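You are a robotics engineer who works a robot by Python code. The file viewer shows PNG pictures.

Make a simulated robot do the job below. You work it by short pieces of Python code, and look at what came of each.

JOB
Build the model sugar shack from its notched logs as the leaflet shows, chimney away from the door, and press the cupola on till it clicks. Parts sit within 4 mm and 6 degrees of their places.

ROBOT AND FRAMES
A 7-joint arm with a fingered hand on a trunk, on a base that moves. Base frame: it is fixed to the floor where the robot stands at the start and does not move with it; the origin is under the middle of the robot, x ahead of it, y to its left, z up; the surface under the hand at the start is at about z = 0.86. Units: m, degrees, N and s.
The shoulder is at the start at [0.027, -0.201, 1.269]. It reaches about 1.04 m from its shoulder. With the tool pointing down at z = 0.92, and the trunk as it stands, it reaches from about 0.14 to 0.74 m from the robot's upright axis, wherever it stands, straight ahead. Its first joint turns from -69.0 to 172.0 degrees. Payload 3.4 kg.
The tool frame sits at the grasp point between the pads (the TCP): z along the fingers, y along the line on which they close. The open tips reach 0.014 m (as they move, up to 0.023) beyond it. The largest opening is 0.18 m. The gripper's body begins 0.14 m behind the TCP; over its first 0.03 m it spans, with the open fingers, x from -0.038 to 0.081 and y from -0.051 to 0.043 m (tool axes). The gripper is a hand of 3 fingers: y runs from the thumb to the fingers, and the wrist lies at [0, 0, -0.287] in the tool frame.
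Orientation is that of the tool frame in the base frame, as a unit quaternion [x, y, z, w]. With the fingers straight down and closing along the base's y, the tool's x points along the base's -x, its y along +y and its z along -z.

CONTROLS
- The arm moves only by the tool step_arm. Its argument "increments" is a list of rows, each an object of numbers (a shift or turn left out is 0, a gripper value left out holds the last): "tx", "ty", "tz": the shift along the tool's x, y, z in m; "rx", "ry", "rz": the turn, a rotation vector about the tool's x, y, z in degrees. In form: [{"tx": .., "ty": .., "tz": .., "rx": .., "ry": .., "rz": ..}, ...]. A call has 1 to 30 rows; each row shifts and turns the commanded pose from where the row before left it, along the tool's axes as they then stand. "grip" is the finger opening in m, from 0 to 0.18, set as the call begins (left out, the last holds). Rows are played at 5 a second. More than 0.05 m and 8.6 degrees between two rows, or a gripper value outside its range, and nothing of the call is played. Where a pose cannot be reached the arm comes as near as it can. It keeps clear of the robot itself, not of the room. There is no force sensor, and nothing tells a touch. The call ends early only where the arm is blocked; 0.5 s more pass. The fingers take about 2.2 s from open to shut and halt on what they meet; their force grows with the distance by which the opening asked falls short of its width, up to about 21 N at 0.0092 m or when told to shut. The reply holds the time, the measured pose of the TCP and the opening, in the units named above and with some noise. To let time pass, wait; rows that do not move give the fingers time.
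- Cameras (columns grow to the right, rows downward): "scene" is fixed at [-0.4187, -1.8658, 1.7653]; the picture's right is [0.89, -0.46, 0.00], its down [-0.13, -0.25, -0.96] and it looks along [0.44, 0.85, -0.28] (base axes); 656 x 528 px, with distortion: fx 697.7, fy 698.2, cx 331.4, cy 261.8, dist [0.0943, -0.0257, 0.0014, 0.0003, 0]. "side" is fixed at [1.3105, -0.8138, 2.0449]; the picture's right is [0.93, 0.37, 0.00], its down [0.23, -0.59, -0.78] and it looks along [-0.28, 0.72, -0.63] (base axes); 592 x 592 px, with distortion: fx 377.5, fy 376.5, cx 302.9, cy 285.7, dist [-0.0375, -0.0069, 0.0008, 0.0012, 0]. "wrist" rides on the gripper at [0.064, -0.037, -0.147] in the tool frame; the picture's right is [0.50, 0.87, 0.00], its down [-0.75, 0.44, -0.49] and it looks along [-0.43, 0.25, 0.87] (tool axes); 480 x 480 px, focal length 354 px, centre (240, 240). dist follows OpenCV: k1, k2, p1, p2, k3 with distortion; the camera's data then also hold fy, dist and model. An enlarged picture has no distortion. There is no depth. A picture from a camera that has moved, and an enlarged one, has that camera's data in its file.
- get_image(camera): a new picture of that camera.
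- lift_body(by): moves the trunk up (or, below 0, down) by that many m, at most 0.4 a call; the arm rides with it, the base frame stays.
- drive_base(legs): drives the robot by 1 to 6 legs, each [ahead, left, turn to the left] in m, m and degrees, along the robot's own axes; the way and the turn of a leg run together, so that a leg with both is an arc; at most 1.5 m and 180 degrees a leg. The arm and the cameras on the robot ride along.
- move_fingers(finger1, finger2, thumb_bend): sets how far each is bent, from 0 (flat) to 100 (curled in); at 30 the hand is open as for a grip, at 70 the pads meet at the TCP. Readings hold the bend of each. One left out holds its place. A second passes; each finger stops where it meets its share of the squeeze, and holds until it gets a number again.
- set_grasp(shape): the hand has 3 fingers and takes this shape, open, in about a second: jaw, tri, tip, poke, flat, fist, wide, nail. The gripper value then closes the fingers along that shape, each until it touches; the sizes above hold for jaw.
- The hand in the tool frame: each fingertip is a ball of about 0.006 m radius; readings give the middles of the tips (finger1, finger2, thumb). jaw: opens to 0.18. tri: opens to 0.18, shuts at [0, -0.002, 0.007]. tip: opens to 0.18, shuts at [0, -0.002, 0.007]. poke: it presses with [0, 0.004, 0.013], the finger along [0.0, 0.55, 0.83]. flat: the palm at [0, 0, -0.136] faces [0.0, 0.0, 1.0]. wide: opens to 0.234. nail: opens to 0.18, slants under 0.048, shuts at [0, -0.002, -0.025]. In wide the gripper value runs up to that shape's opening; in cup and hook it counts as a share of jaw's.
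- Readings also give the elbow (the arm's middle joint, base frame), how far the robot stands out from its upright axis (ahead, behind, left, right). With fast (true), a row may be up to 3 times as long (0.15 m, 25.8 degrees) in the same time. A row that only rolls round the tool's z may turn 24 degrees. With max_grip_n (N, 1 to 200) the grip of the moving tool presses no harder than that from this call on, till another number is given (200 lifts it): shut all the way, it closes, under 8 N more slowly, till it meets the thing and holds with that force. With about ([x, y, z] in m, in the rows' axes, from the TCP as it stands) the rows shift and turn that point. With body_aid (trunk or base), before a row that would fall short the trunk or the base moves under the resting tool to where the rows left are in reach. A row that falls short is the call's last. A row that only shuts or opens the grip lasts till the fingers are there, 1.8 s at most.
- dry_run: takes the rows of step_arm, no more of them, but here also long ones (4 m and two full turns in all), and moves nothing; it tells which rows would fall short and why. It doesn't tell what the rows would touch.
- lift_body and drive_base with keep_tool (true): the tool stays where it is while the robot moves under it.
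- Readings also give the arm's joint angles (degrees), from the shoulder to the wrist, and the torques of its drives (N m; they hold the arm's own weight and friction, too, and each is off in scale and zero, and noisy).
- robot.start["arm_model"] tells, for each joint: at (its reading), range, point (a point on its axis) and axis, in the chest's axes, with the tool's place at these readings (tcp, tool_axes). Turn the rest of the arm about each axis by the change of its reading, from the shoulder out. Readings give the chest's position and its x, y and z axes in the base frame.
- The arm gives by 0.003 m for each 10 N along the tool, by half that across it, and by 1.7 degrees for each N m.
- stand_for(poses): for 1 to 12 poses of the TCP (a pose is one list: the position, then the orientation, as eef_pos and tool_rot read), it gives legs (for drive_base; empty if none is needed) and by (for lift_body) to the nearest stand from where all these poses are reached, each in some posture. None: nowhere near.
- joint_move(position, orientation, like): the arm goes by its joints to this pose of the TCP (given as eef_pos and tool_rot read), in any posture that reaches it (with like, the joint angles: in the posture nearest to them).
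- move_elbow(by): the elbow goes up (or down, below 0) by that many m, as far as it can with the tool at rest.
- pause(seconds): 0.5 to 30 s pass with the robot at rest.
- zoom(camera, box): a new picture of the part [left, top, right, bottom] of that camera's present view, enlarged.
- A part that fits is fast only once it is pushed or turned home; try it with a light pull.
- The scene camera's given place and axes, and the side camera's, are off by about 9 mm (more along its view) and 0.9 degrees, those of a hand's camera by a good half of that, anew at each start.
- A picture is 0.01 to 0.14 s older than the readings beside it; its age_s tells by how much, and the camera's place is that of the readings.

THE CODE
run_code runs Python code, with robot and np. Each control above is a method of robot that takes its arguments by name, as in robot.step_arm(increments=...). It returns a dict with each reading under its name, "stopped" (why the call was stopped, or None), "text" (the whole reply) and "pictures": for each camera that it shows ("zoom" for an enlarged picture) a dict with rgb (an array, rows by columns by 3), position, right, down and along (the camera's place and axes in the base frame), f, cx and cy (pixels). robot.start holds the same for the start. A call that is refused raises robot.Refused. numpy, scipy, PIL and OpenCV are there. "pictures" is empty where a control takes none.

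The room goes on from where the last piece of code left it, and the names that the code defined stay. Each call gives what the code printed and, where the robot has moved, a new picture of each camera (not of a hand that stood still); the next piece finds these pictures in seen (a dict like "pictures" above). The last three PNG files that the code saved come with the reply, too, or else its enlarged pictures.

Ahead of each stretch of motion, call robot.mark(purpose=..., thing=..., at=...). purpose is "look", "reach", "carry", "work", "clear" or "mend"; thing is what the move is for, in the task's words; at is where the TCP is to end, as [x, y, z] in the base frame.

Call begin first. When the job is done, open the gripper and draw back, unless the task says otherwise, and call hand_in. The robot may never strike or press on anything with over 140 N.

Request:
begin()

```text
The code runs in /workdir/runs/start0.
time: 0.0
eef_pos: [0.532, -0.1198, 1.1662]
tool_rot: [0.001, 1.0, 0.001, 0.0]
grip_width: 0.1801
shape: jaw
bend: [30.0, 30.0, 30.0]
fingertips: [[0.0824, 0.048, 0.007], [-0.0834, 0.0478, 0.0069], [-0.0002, -0.0965, 0.0067]]
joint angles: [94.2, 35.4, -64.1, 108.3, 101.5, -115.3, -13.9]
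joint torques: [24.22, -0.44, 8.3, 1.31, -0.51, 0.29, 0.17]
elbow: [0.359, -0.4004, 1.2986]
trunk travel left (down, up): [-0.375, 0.167]
robot x, y, heading: [0.0024, 0.0021, -0.1]
stands out: [0.625, 0.255, 0.235, 0.484]
chest position: [0.0112, -0.0057, 1.2689]
chest axes: [[0.9996, 0.0001, -0.0271], [0.0, 1.0, 0.0037], [0.0271, -0.0037, 0.9996]]
at 0 s; pictures: scene, wrist, side
```

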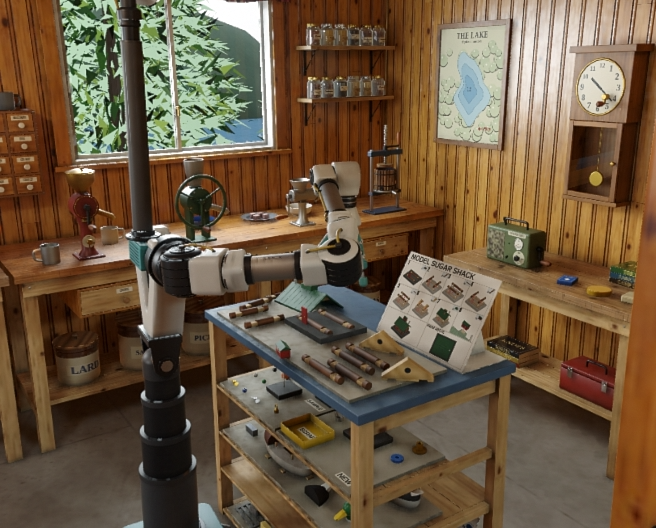

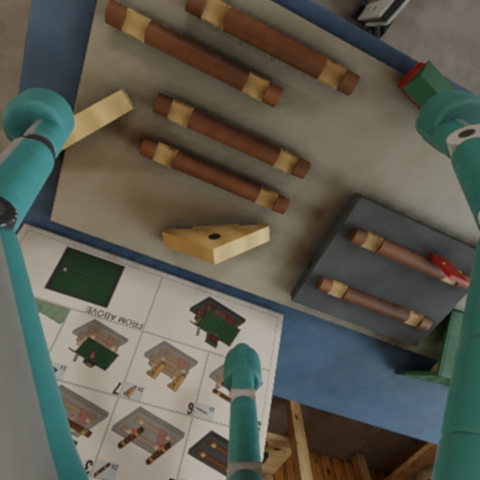

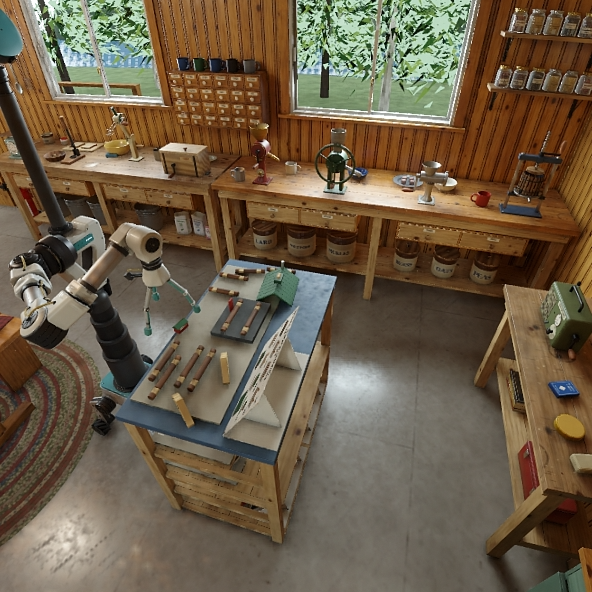

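```python
from PIL import Image
import json
print(robot.start.keys())
print(robot.start['arm_model'])
for k,v in robot.start['pictures'].items():
    print(k,{a:(b if a!='rgb' else b.shape) for a,b in v.items()})
def Z(cam,box,name):
    r=robot.zoom(camera=cam,box=box)
    p=r['pictures']['zoom']
    Image.fromarray(p['rgb']).save(name+'.png')
    print(name,{a:(b if a!='rgb' else b.shape) for a,b in p.items()})
    return p
z1=Z('scene',[375,245,505,375],'z1')
z2=Z('scene',[205,270,345,410],'z2')
z3=Z('scene',[300,290,440,430],'z3')
```

```text
dict_keys(['stopped', 'text', 'time', 'eef_pos', 'tool_rot', 'grip_width', 'shape', 'bend', 'fingertips', 'joint angles', 'joint torques', 'elbow', 'trunk travel left (down, up)', 'robot x, y, heading', 'stands out', 'chest position', 'chest axes', 'pictures', 'arm_model'])
{'at': [94.19, 35.37, -64.13, 108.28, 101.52, -115.26, -13.92], 'range': [[-66.0, 170.0], [-23.0, 147.0], [-147.0, 147.0], [2.0, 144.0], [-164.0, 164.0], [-115.0, 115.0], [-172.0, 172.0]], 'point': [[0.0159, -0.1214, 0.001], [0.0159, -0.1963, 0.0012], [0.1098, -0.2631, 0.0087], [0.3444, -0.3954, 0.0412], [0.3976, -0.3056, 0.0965], [0.5118, -0.1092, 0.2019], [0.5134, -0.1095, 0.1469]], 'axis': [[-0.0001, -1.0, 0.0037], [0.0763, -0.0037, -0.9971], [0.813, -0.5787, 0.0643], [-0.3204, -0.3525, 0.8792], [0.2066, 0.8798, 0.428], [0.9698, -0.242, 0.0293], [0.0288, -0.0054, -0.9996]], 'slides': [False, False, False, False, False, False, False], 'tcp': [0.5201, -0.1107, -0.0852], 'tool_axes': [[-0.9996, 0.0014, -0.0289], [0.0016, 1.0, -0.0054], [0.0288, -0.0054, -0.9996]]}
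scene {'position': array([-0.4187, -1.8658,  1.7653]), 'right': array([ 0.8863, -0.4631,  0.    ]), 'down': array([-0.1285, -0.246 , -0.9607]), 'along': array([ 0.4449,  0.8515, -0.2776]), 'f': 697.7, 'cx': 331.4, 'cy': 261.8, 'fy': 698.2, 'dist': array([ 0.0943, -0.0257,  0.0014,  0.0003,  0.    ]), 'model': 'radial', 'age_s': 0.085, 'rgb': (528, 656, 3)}
wrist {'position': array([ 0.4705, -0.1554,  1.3131]), 'right': array([-4.982e-01,  8.671e-01,  7.000e-04]), 'down': array([0.7546, 0.4331, 0.4929]), 'along': array([ 0.4271,  0.246 , -0.8701]), 'f': 353.8, 'cx': 240.0, 'cy': 240.0, 'age_s': 0.036, 'rgb': (480, 480, 3)}
side {'position': array([ 1.3105, -0.8138,  2.0449]), 'right': array([0.9302, 0.3672, 0.    ]), 'down': array([ 0.2317, -0.587 , -0.7757]), 'along': array([-0.2848,  0.7215, -0.6311]), 'f': 377.5, 'cx': 302.9, 'cy': 285.7, 'fy': 376.5, 'dist': array([-0.0375, -0.0069,  0.0008,  0.0012,  0.    ]), 'model': 'radial', 'age_s': 0.083, 'rgb': (592, 592, 3)}
z1 {'position': array([-0.4187, -1.8658,  1.7653]), 'right': array([ 0.8863, -0.4631,  0.    ]), 'down': array([-0.1285, -0.246 , -0.9607]), 'along': array([ 0.4449,  0.8515, -0.2776]), 'f': 2841.9, 'cx': -112.1, 'cy': 68.2, 'age_s': 0.085, 'rgb': (527, 656, 3)}
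z2 {'position': array([-0.4187, -1.8658,  1.7653]), 'right': array([ 0.8863, -0.4631,  0.    ]), 'down': array([-0.1285, -0.246 , -0.9607]), 'along': array([ 0.4449,  0.8515, -0.2776]), 'f': 2643.0, 'cx': 540.8, 'cy': -30.9, 'age_s': 0.085, 'rgb': (527, 656, 3)}
z3 {'position': array([-0.4187, -1.8658,  1.7653]), 'right': array([ 0.8863, -0.4631,  0.    ]), 'down': array([-0.1285, -0.246 , -0.9607]), 'along': array([ 0.4449,  0.8515, -0.2776]), 'f': 2649.2, 'cx': 181.9, 'cy': -106.8, 'age_s': 0.085, 'rgb': (527, 656, 3)}
at 0 s; pictures: z1.png, z2.png, z3.png
```

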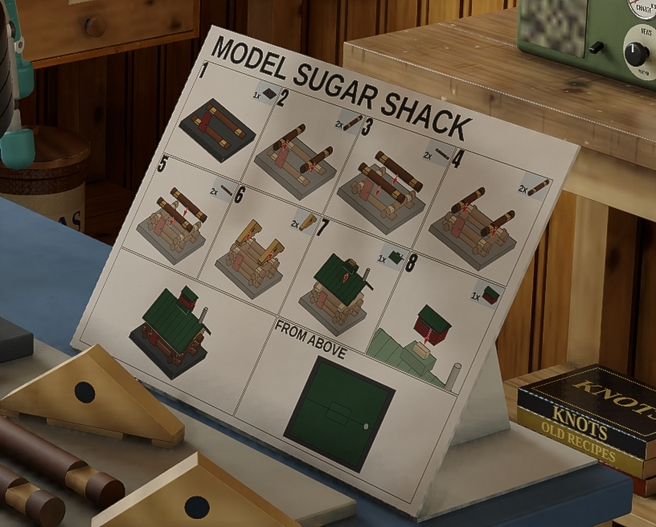

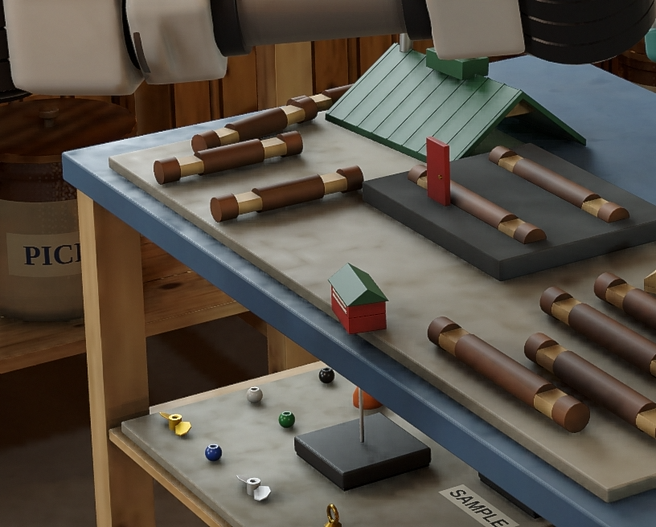

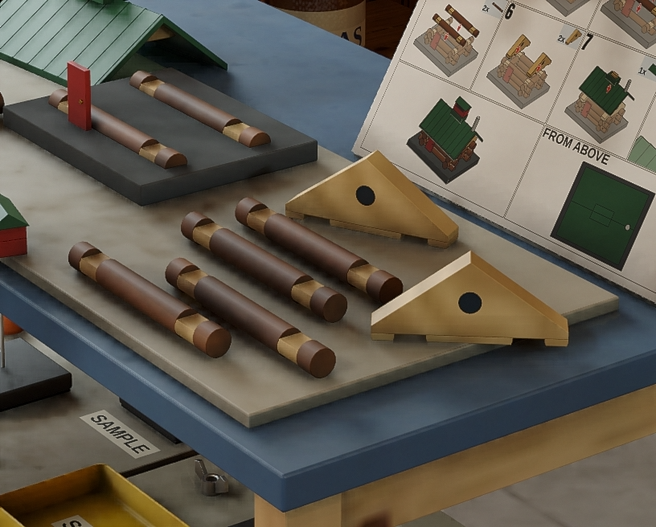

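```python
a=Z('scene',[398,258,448,298],'z1')
a=Z('scene',[435,268,495,316],'z2')
a=Z('scene',[388,282,448,330],'z3')
```

```text
z1 {'position': array([-0.4187, -1.8658,  1.7653]), 'right': array([ 0.8863, -0.4631,  0.    ]), 'down': array([-0.1285, -0.246 , -0.9607]), 'along': array([ 0.4449,  0.8515, -0.2776]), 'f': 9197.9, 'cx': -876.9, 'cy': 50.2, 'age_s': 0.085, 'rgb': (527, 656, 3)}
z2 {'position': array([-0.4187, -1.8658,  1.7653]), 'right': array([ 0.8863, -0.4631,  0.    ]), 'down': array([-0.1285, -0.246 , -0.9607]), 'along': array([ 0.4449,  0.8515, -0.2776]), 'f': 7693.2, 'cx': -1138.8, 'cy': -67.5, 'age_s': 0.085, 'rgb': (527, 656, 3)}
z3 {'position': array([-0.4187, -1.8658,  1.7653]), 'right': array([ 0.8863, -0.4631,  0.    ]), 'down': array([-0.1285, -0.246 , -0.9607]), 'along': array([ 0.4449,  0.8515, -0.2776]), 'f': 7660.8, 'cx': -620.7, 'cy': -220.5, 'age_s': 0.085, 'rgb': (527, 656, 3)}
at 0 s; pictures: z1.png, z2.png, z3.png
```

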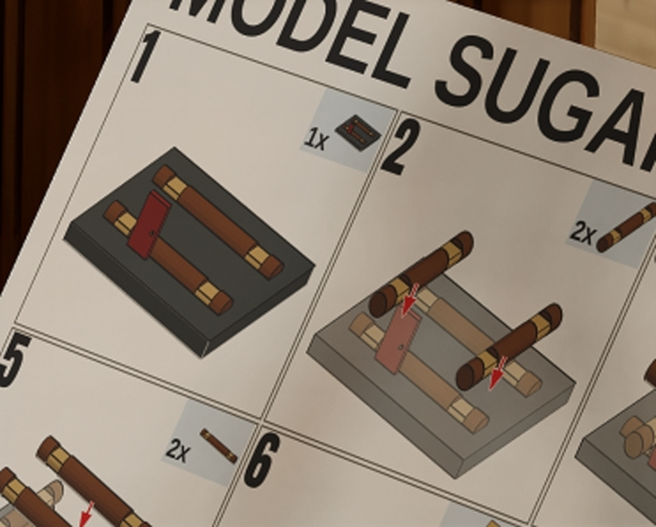

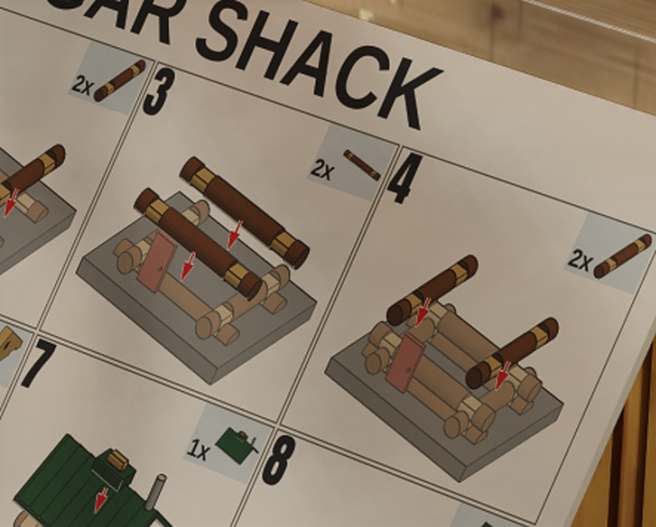

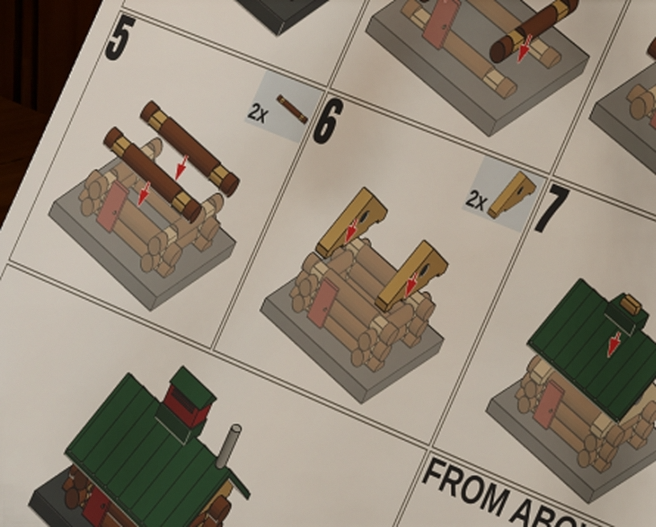

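```python
a=Z('scene',[425,295,490,347],'z1')
a=Z('wrist',[30,230,290,480],'z2')
a=Z('side',[120,245,330,455],'z3')
```

```text
z1 {'position': array([-0.4187, -1.8658,  1.7653]), 'right': array([ 0.8863, -0.4631,  0.    ]), 'down': array([-0.1285, -0.246 , -0.9607]), 'along': array([ 0.4449,  0.8515, -0.2776]), 'f': 7095.9, 'cx': -948.3, 'cy': -335.0, 'age_s': 0.085, 'rgb': (527, 656, 3)}
z2 {'position': array([ 0.4705, -0.1554,  1.3131]), 'right': array([-4.982e-01,  8.671e-01,  7.000e-04]), 'down': array([0.7546, 0.4331, 0.4929]), 'along': array([ 0.4271,  0.246 , -0.8701]), 'f': 653.2, 'cx': 387.7, 'cy': 36.9, 'age_s': 0.036, 'rgb': (480, 480, 3)}
z3 {'position': array([ 1.3105, -0.8138,  2.0449]), 'right': array([0.9302, 0.3672, 0.    ]), 'down': array([ 0.2317, -0.587 , -0.7757]), 'along': array([-0.2848,  0.7215, -0.6311]), 'f': 1042.9, 'cx': 516.1, 'cy': 114.2, 'age_s': 0.083, 'rgb': (592, 592, 3)}
at 0 s; pictures: z1.png, z2.png, z3.png
```

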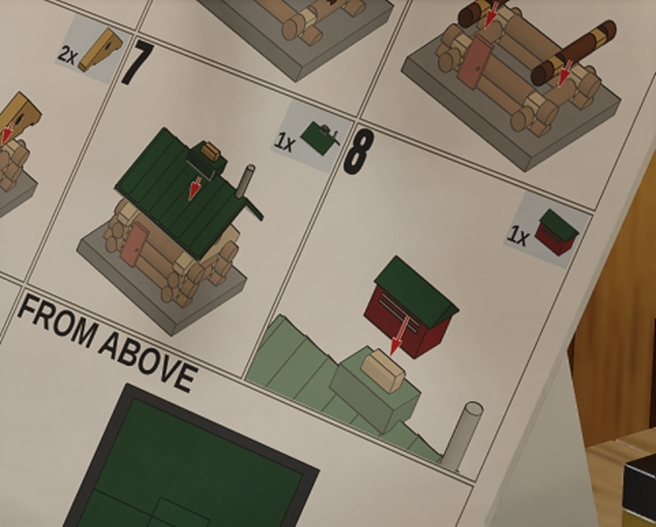

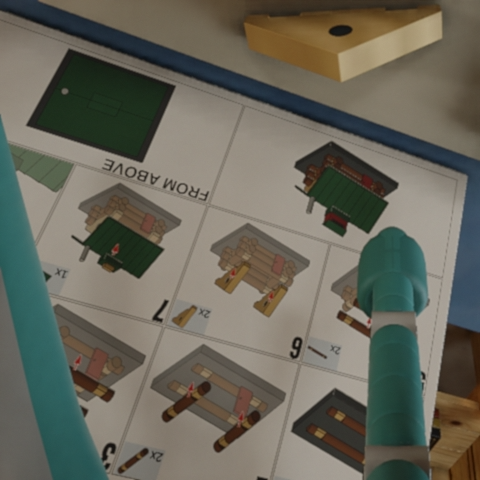

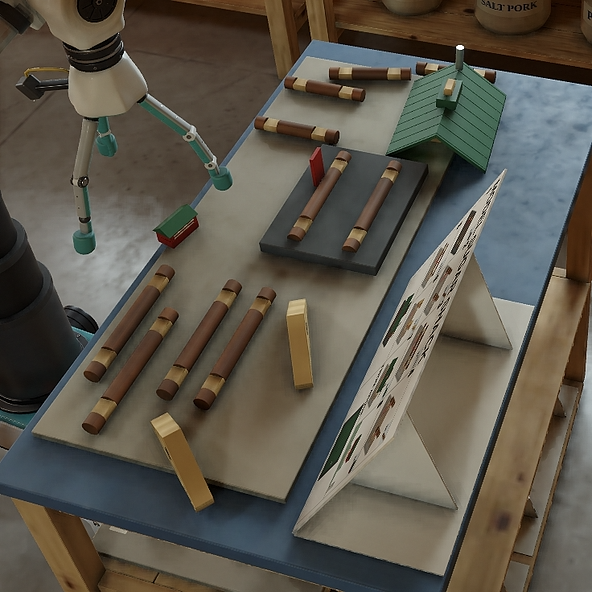

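```python
import pickle, cv2
from scipy.spatial.transform import Rotation as Rot
from scipy.optimize import least_squares
PIC={}
def Z(cam,box,name,show=True):
    r=robot.zoom(camera=cam,box=box)
    p=r['pictures']['zoom']; p['cam']=cam
    PIC[name]=p
    if show: Image.fromarray(p['rgb']).save(name+'.png')
    return p
Z('side',[205,255,305,355],'sA')
Z('side',[130,310,240,420],'sB')
Z('side',[115,265,205,355],'sC')
```

```text
at 0 s; pictures: sA.png, sB.png, sC.png
```

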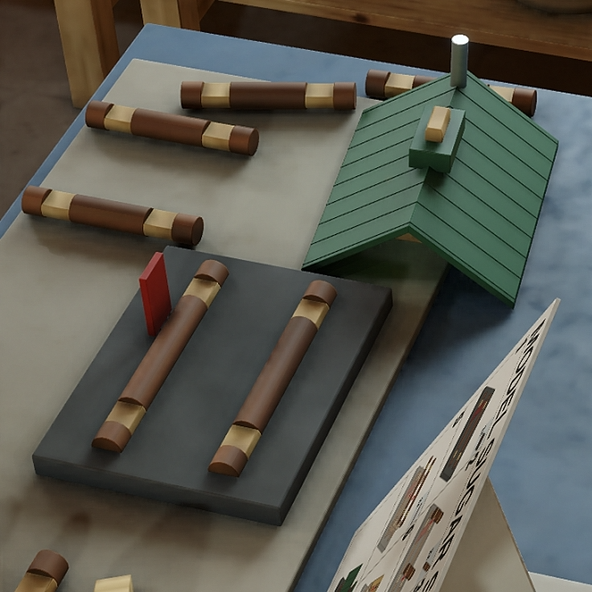

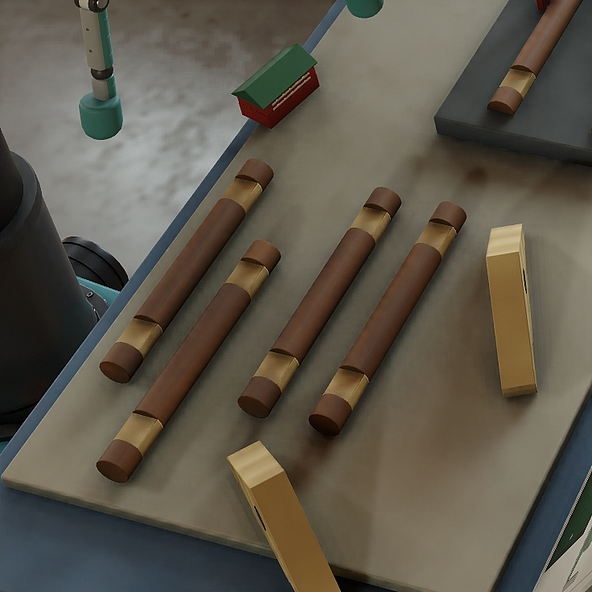

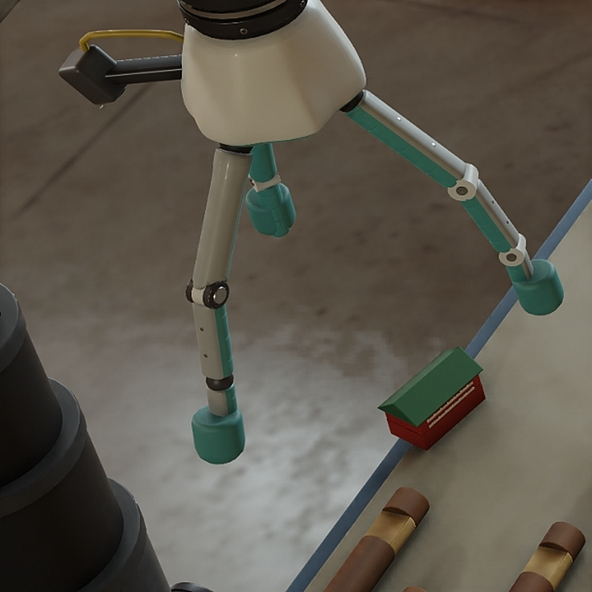

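```python
from PIL import ImageDraw
def ray(p,uv):
    d=p['along']+p['right']*(uv[0]-p['cx'])/p['f']+p['down']*(uv[1]-p['cy'])/p['f']
    return np.array(p['position'],float),d/np.linalg.norm(d)
def proj(p,X):
    X=np.asarray(X,float)-p['position']
    z=X@p['along']
    return np.stack([p['cx']+p['f']*(X@p['right'])/z,p['cy']+p['f']*(X@p['down'])/z],-1)
def onz(p,uv,z):
    o,d=ray(p,uv); return o+d*(z-o[2])/d[2]
def tri(obs):
    A=np.zeros((3,3));b=np.zeros(3)
    for p,uv in obs:
        o,d=ray(p,uv);M=np.eye(3)-np.outer(d,d);A+=M;b+=M@o
    X=np.linalg.solve(A,b)
    return X,[float(np.linalg.norm(np.cross(X-ray(p,uv)[0],ray(p,uv)[1]))) for p,uv in obs]
def grid(p,name,s=2,step=50,crop=None,gamma=1.0):
    a=p['rgb']
    if gamma!=1: a=(255*(a/255.)**gamma).astype(np.uint8)
    x0,y0,x1,y1=crop if crop else (0,0,a.shape[1],a.shape[0])
    im=Image.fromarray(a[y0:y1,x0:x1]).resize(((x1-x0)*s,(y1-y0)*s),Image.BICUBIC)
    d=ImageDraw.Draw(im)
    for x in range((x0+step-1)//step*step,x1,step):
        d.text(((x-x0+.5)*s+2,0),str(x),fill=(255,255,0))
        for y in range((y0+step-1)//step*step,y1,step):
            X,Y=(x-x0+.5)*s,(y-y0+.5)*s
            d.line([X-3,Y,X+3,Y],fill=(0,255,255));d.line([X,Y-3,X,Y+3],fill=(0,255,255))
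    for y in range((y0+step-1)//step*step,y1,step):
        d.text((0,(y-y0+.5)*s),str(y),fill=(255,255,0))
    im.save(name+'.png')
np.set_printoptions(precision=4,suppress=True,linewidth=160)
Z('scene',[272,275,381,362],'cA',False); grid(PIC['cA'],'cA',gamma=.7)
Z('wrist',[280,170,480,370],'wA',False); grid(PIC['wA'],'wA',gamma=.7)
grid(PIC['sA'],'sA',gamma=.7)
```

```text
at 0 s; pictures: cA.png, wA.png, sA.png
```

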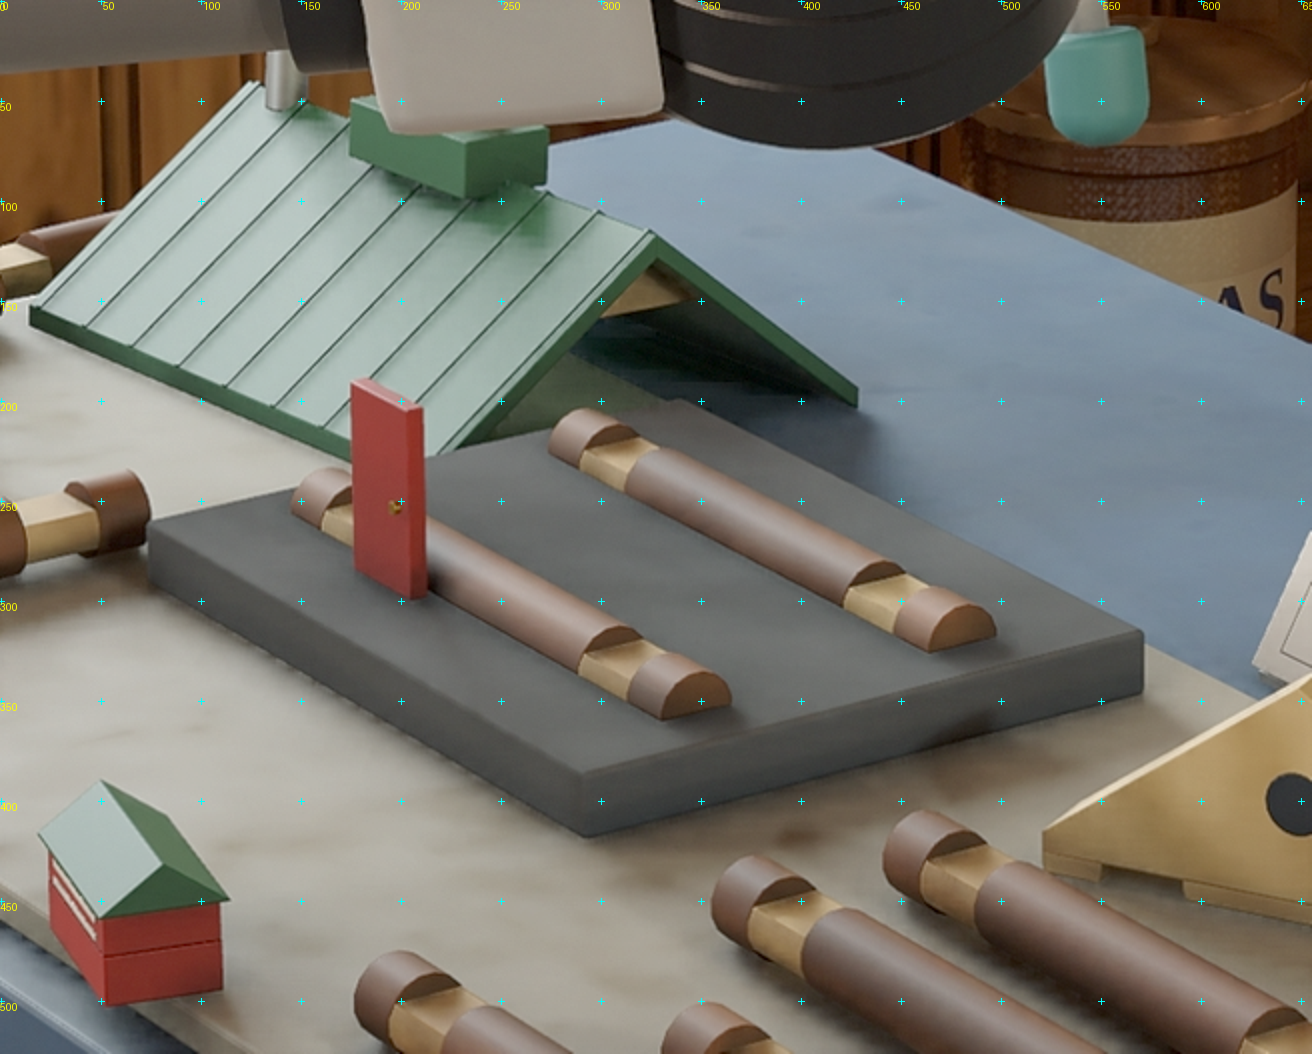

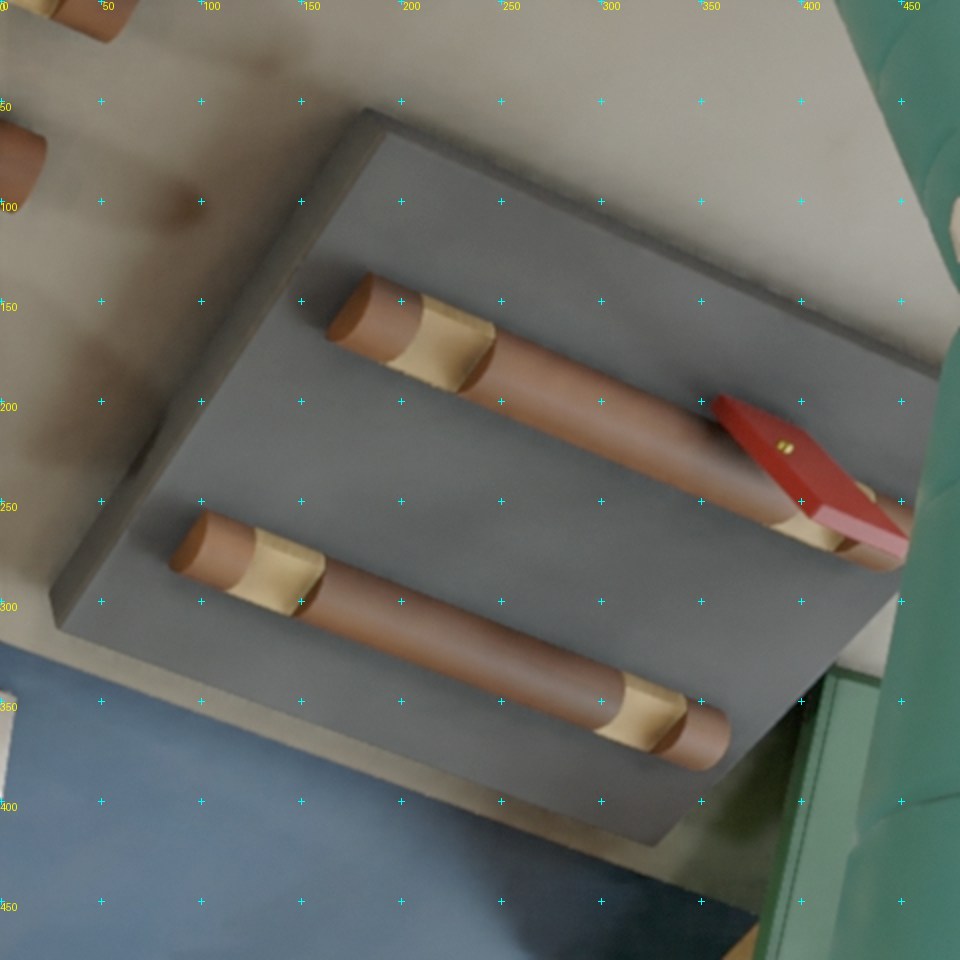

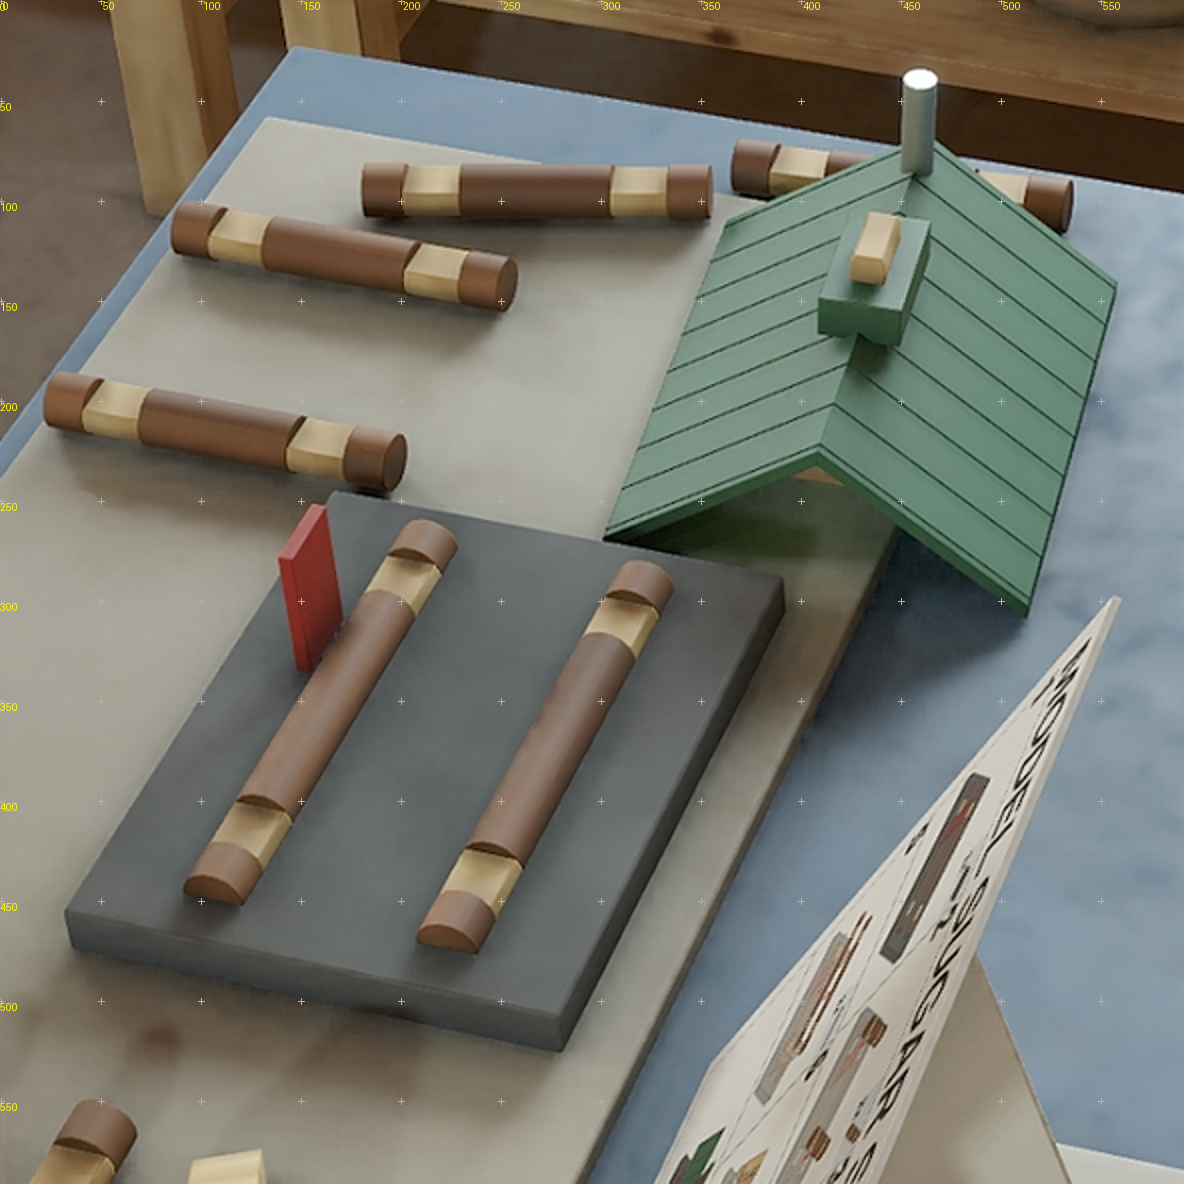

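```python
PTS={
'nn':{'cA':(584,772),'wA':(386,132),'sA':(65,912)},
'fn':{'cA':(1144,632),'wA':(58,629),'sA':(561,1017)},
'ff':{'cA':(682,399),'wA':(653,846),'sA':(783,577)},
'nf':{'cA':(148,523),'sA':(334,491)},
'nnb':{'cA':(585,838),'wA':(367,108),'sA':(73,949)},
'fnb':{'cA':(1144,691),'wA':(49,594),'sA':(562,1052)},
'l1a':{'cA':(662,719),'wA':(372,273),'sA':(184,891)},
'l1b':{'cA':(732,705),'wA':(326,336),'sA':(243,905)},
'l2a':{'cA':(930,652),'wA':(208,510),'sA':(416,940)},
'l2b':{'cA':(997,637),'wA':(168,567),'sA':(478,953)},
'door':{'cA':(408,408),'sA':(279,556)},
'ridge':{'cA':(651,231),'sA':(820,447)},
'eave':{'cA':(858,405),'sA':(1027,617)},
}
for k,o in PTS.items():
    X,e=tri([(PIC[n],np.array(uv)/2) for n,uv in o.items()]); print(k,X,np.round(e,4))
S=robot.start
def pose(r): return np.array(r['eef_pos']),Rot.from_quat(r['tool_rot']).as_matrix()
p0,R0=pose(S)
tips=p0+np.array(S['fingertips'])@R0.T
def marks(p,name,P,s=2,rad=None,gamma=1):
    a=p['rgb']; a=(255*(a/255.)**gamma).astype(np.uint8)
    im=Image.fromarray(a).resize((a.shape[1]*s,a.shape[0]*s),Image.BICUBIC); d=ImageDraw.Draw(im)
    for X in P:
        u=proj(p,X)*s; r=3 if rad is None else rad*p['f']/((X-p['position'])@p['along'])*s
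        d.ellipse([u[0]-r,u[1]-r,u[0]+r,u[1]+r],outline=(255,0,0))
    im.save(name+'.png')
marks(PIC['sC'],'m1',tips,rad=.006)
PIC['w0']=S['pictures']['wrist']; PIC['w0']['cam']='wrist'
marks(PIC['w0'],'m2',tips,rad=.006)
```

```text
nn [0.5454 0.0691 0.8835] [0.0102 0.0025 0.0099]
fn [0.7338 0.0881 0.884 ] [0.0111 0.0016 0.0101]
ff [0.7082 0.3226 0.8851] [0.0103 0.0026 0.0105]
nf [0.518  0.306  0.8821] [0.0105 0.0105]
nnb [0.5456 0.0695 0.8641] [0.0106 0.003  0.0101]
fnb [0.7333 0.087  0.8667] [0.0114 0.0019 0.0104]
l1a [0.5809 0.0922 0.885 ] [0.011  0.0026 0.0103]
l1b [0.6039 0.0941 0.8844] [0.0112 0.0026 0.0104]
l2a [0.6704 0.1004 0.8859] [0.0115 0.0022 0.0104]
l2b [0.6939 0.1027 0.8857] [0.0116 0.0024 0.0106]
door [0.5585 0.2083 0.9425] [0.0097 0.0097]
ridge [0.7115 0.353  0.929 ] [0.0099 0.0099]
eave [0.7915 0.3661 0.8544] [0.011 0.011]
at 0 s; pictures: m1.png, m2.png
```

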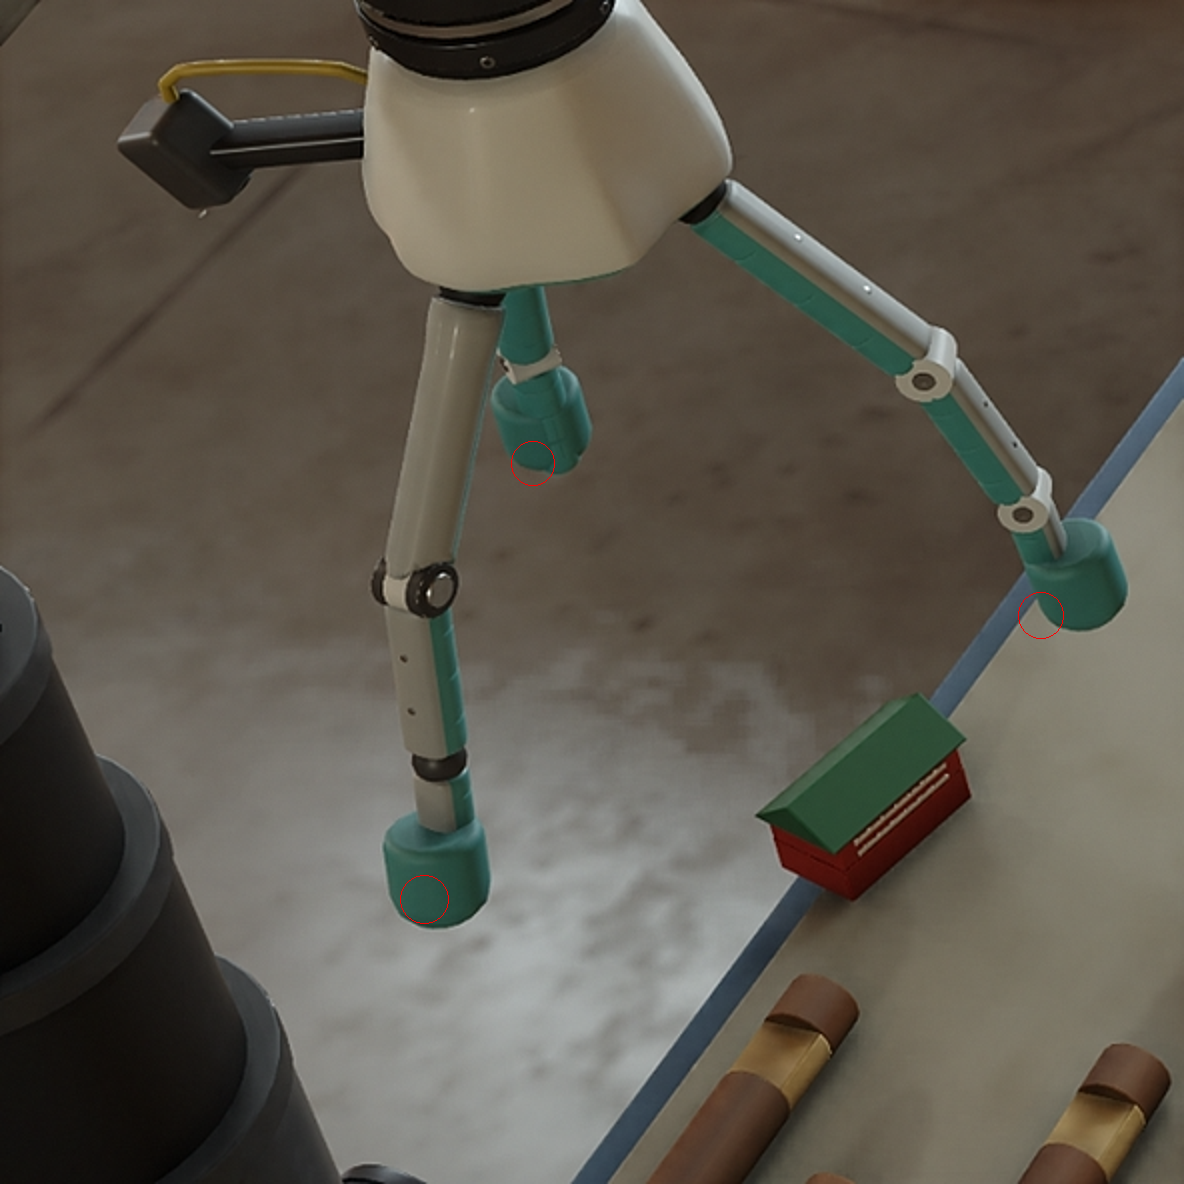

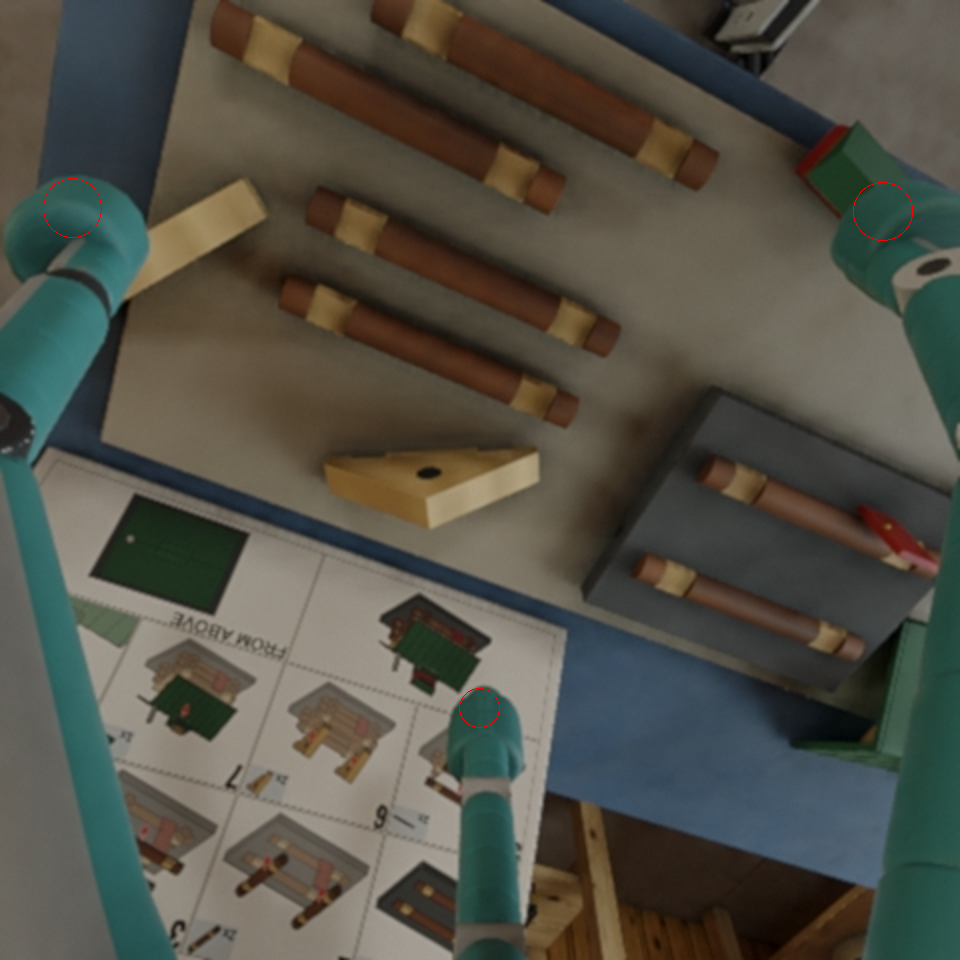

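```python
Z('scene',[340,315,449,402],'cB',False); grid(PIC['cB'],'cB',gamma=.7)
Z('side',[138,335,238,435],'sD',False); grid(PIC['sD'],'sD',gamma=.7)
Z('wrist',[40,60,300,320],'wB',False); grid(PIC['wB'],'wB',gamma=.7)
```

```text
at 0 s; pictures: cB.png, sD.png, wB.png
```

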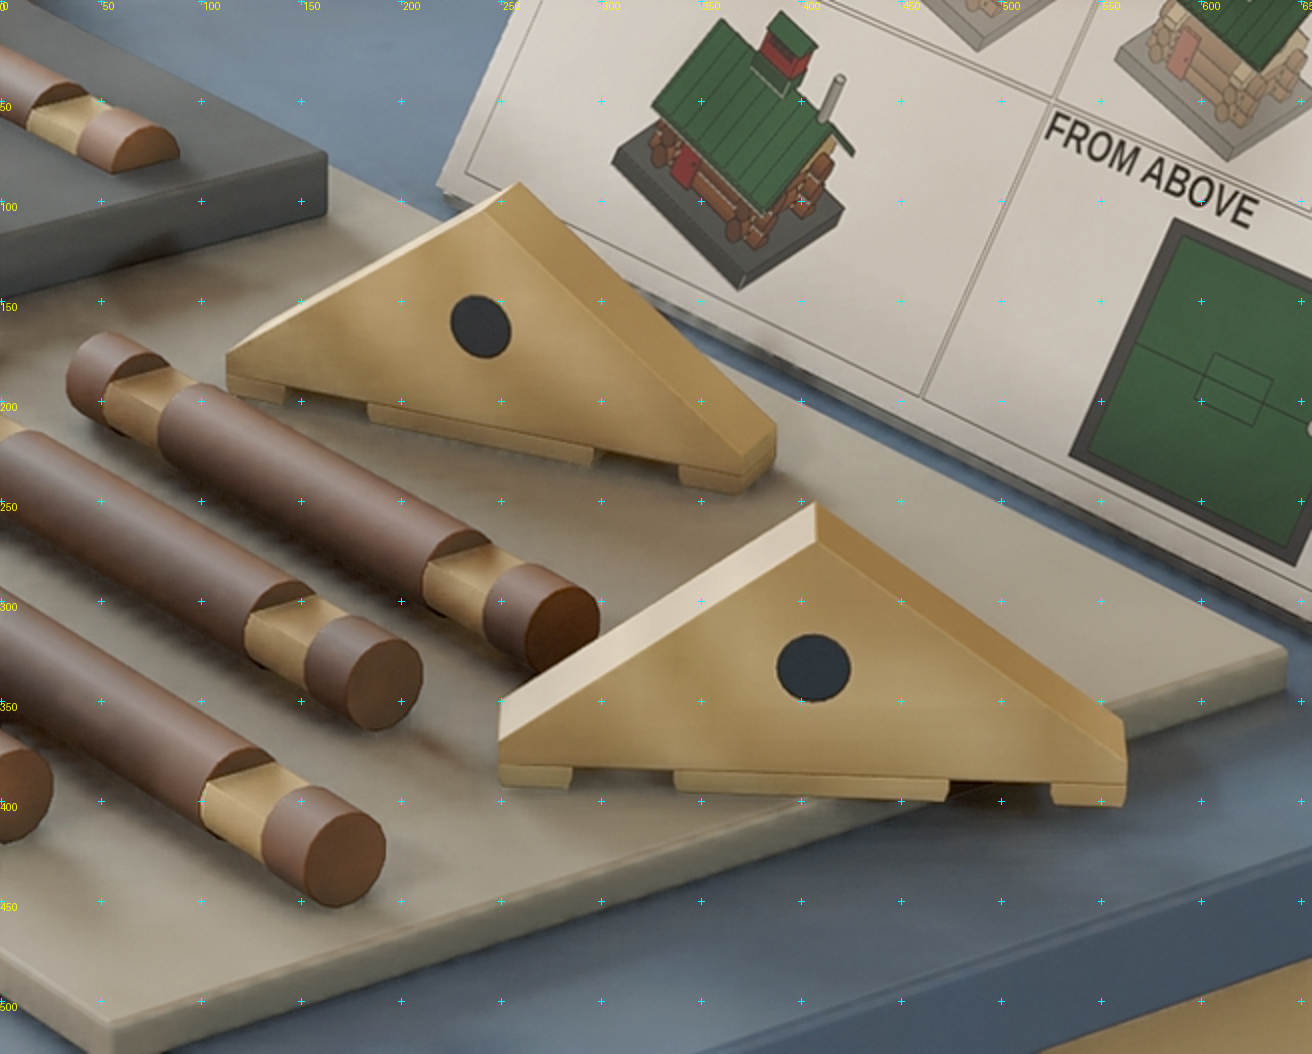

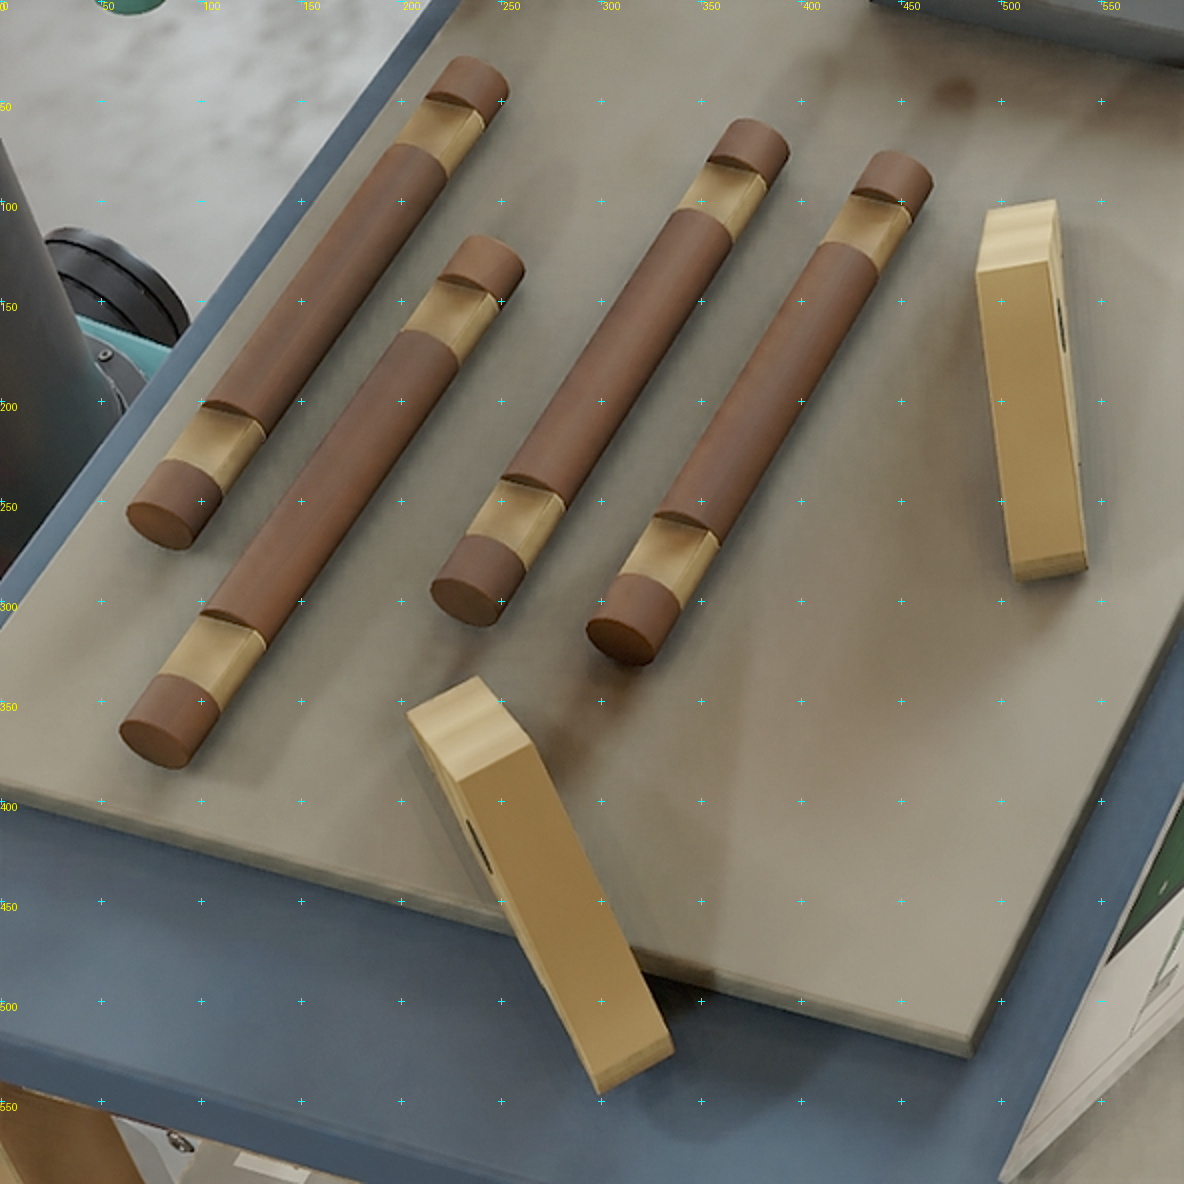

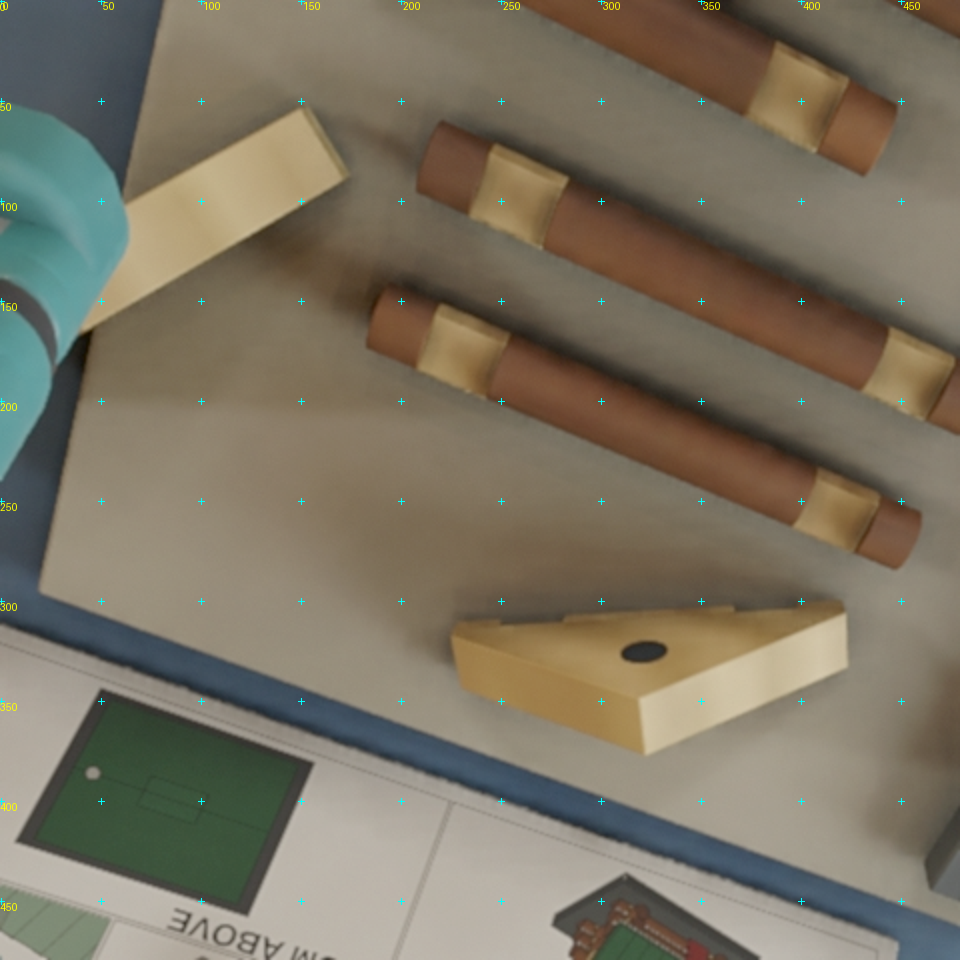

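```python
Z('scene',[205,270,314,357],'cC',False); grid(PIC['cC'],'cC',gamma=.7)
Z('side',[208,250,308,350],'sE',False); grid(PIC['sE'],'sE',s=3,crop=(0,20,592,330),gamma=.7)
Z('wrist',[330,0,480,150],'wC',False); grid(PIC['wC'],'wC',gamma=.7)
```

```text
at 0 s; pictures: cC.png, sE.png, wC.png
```

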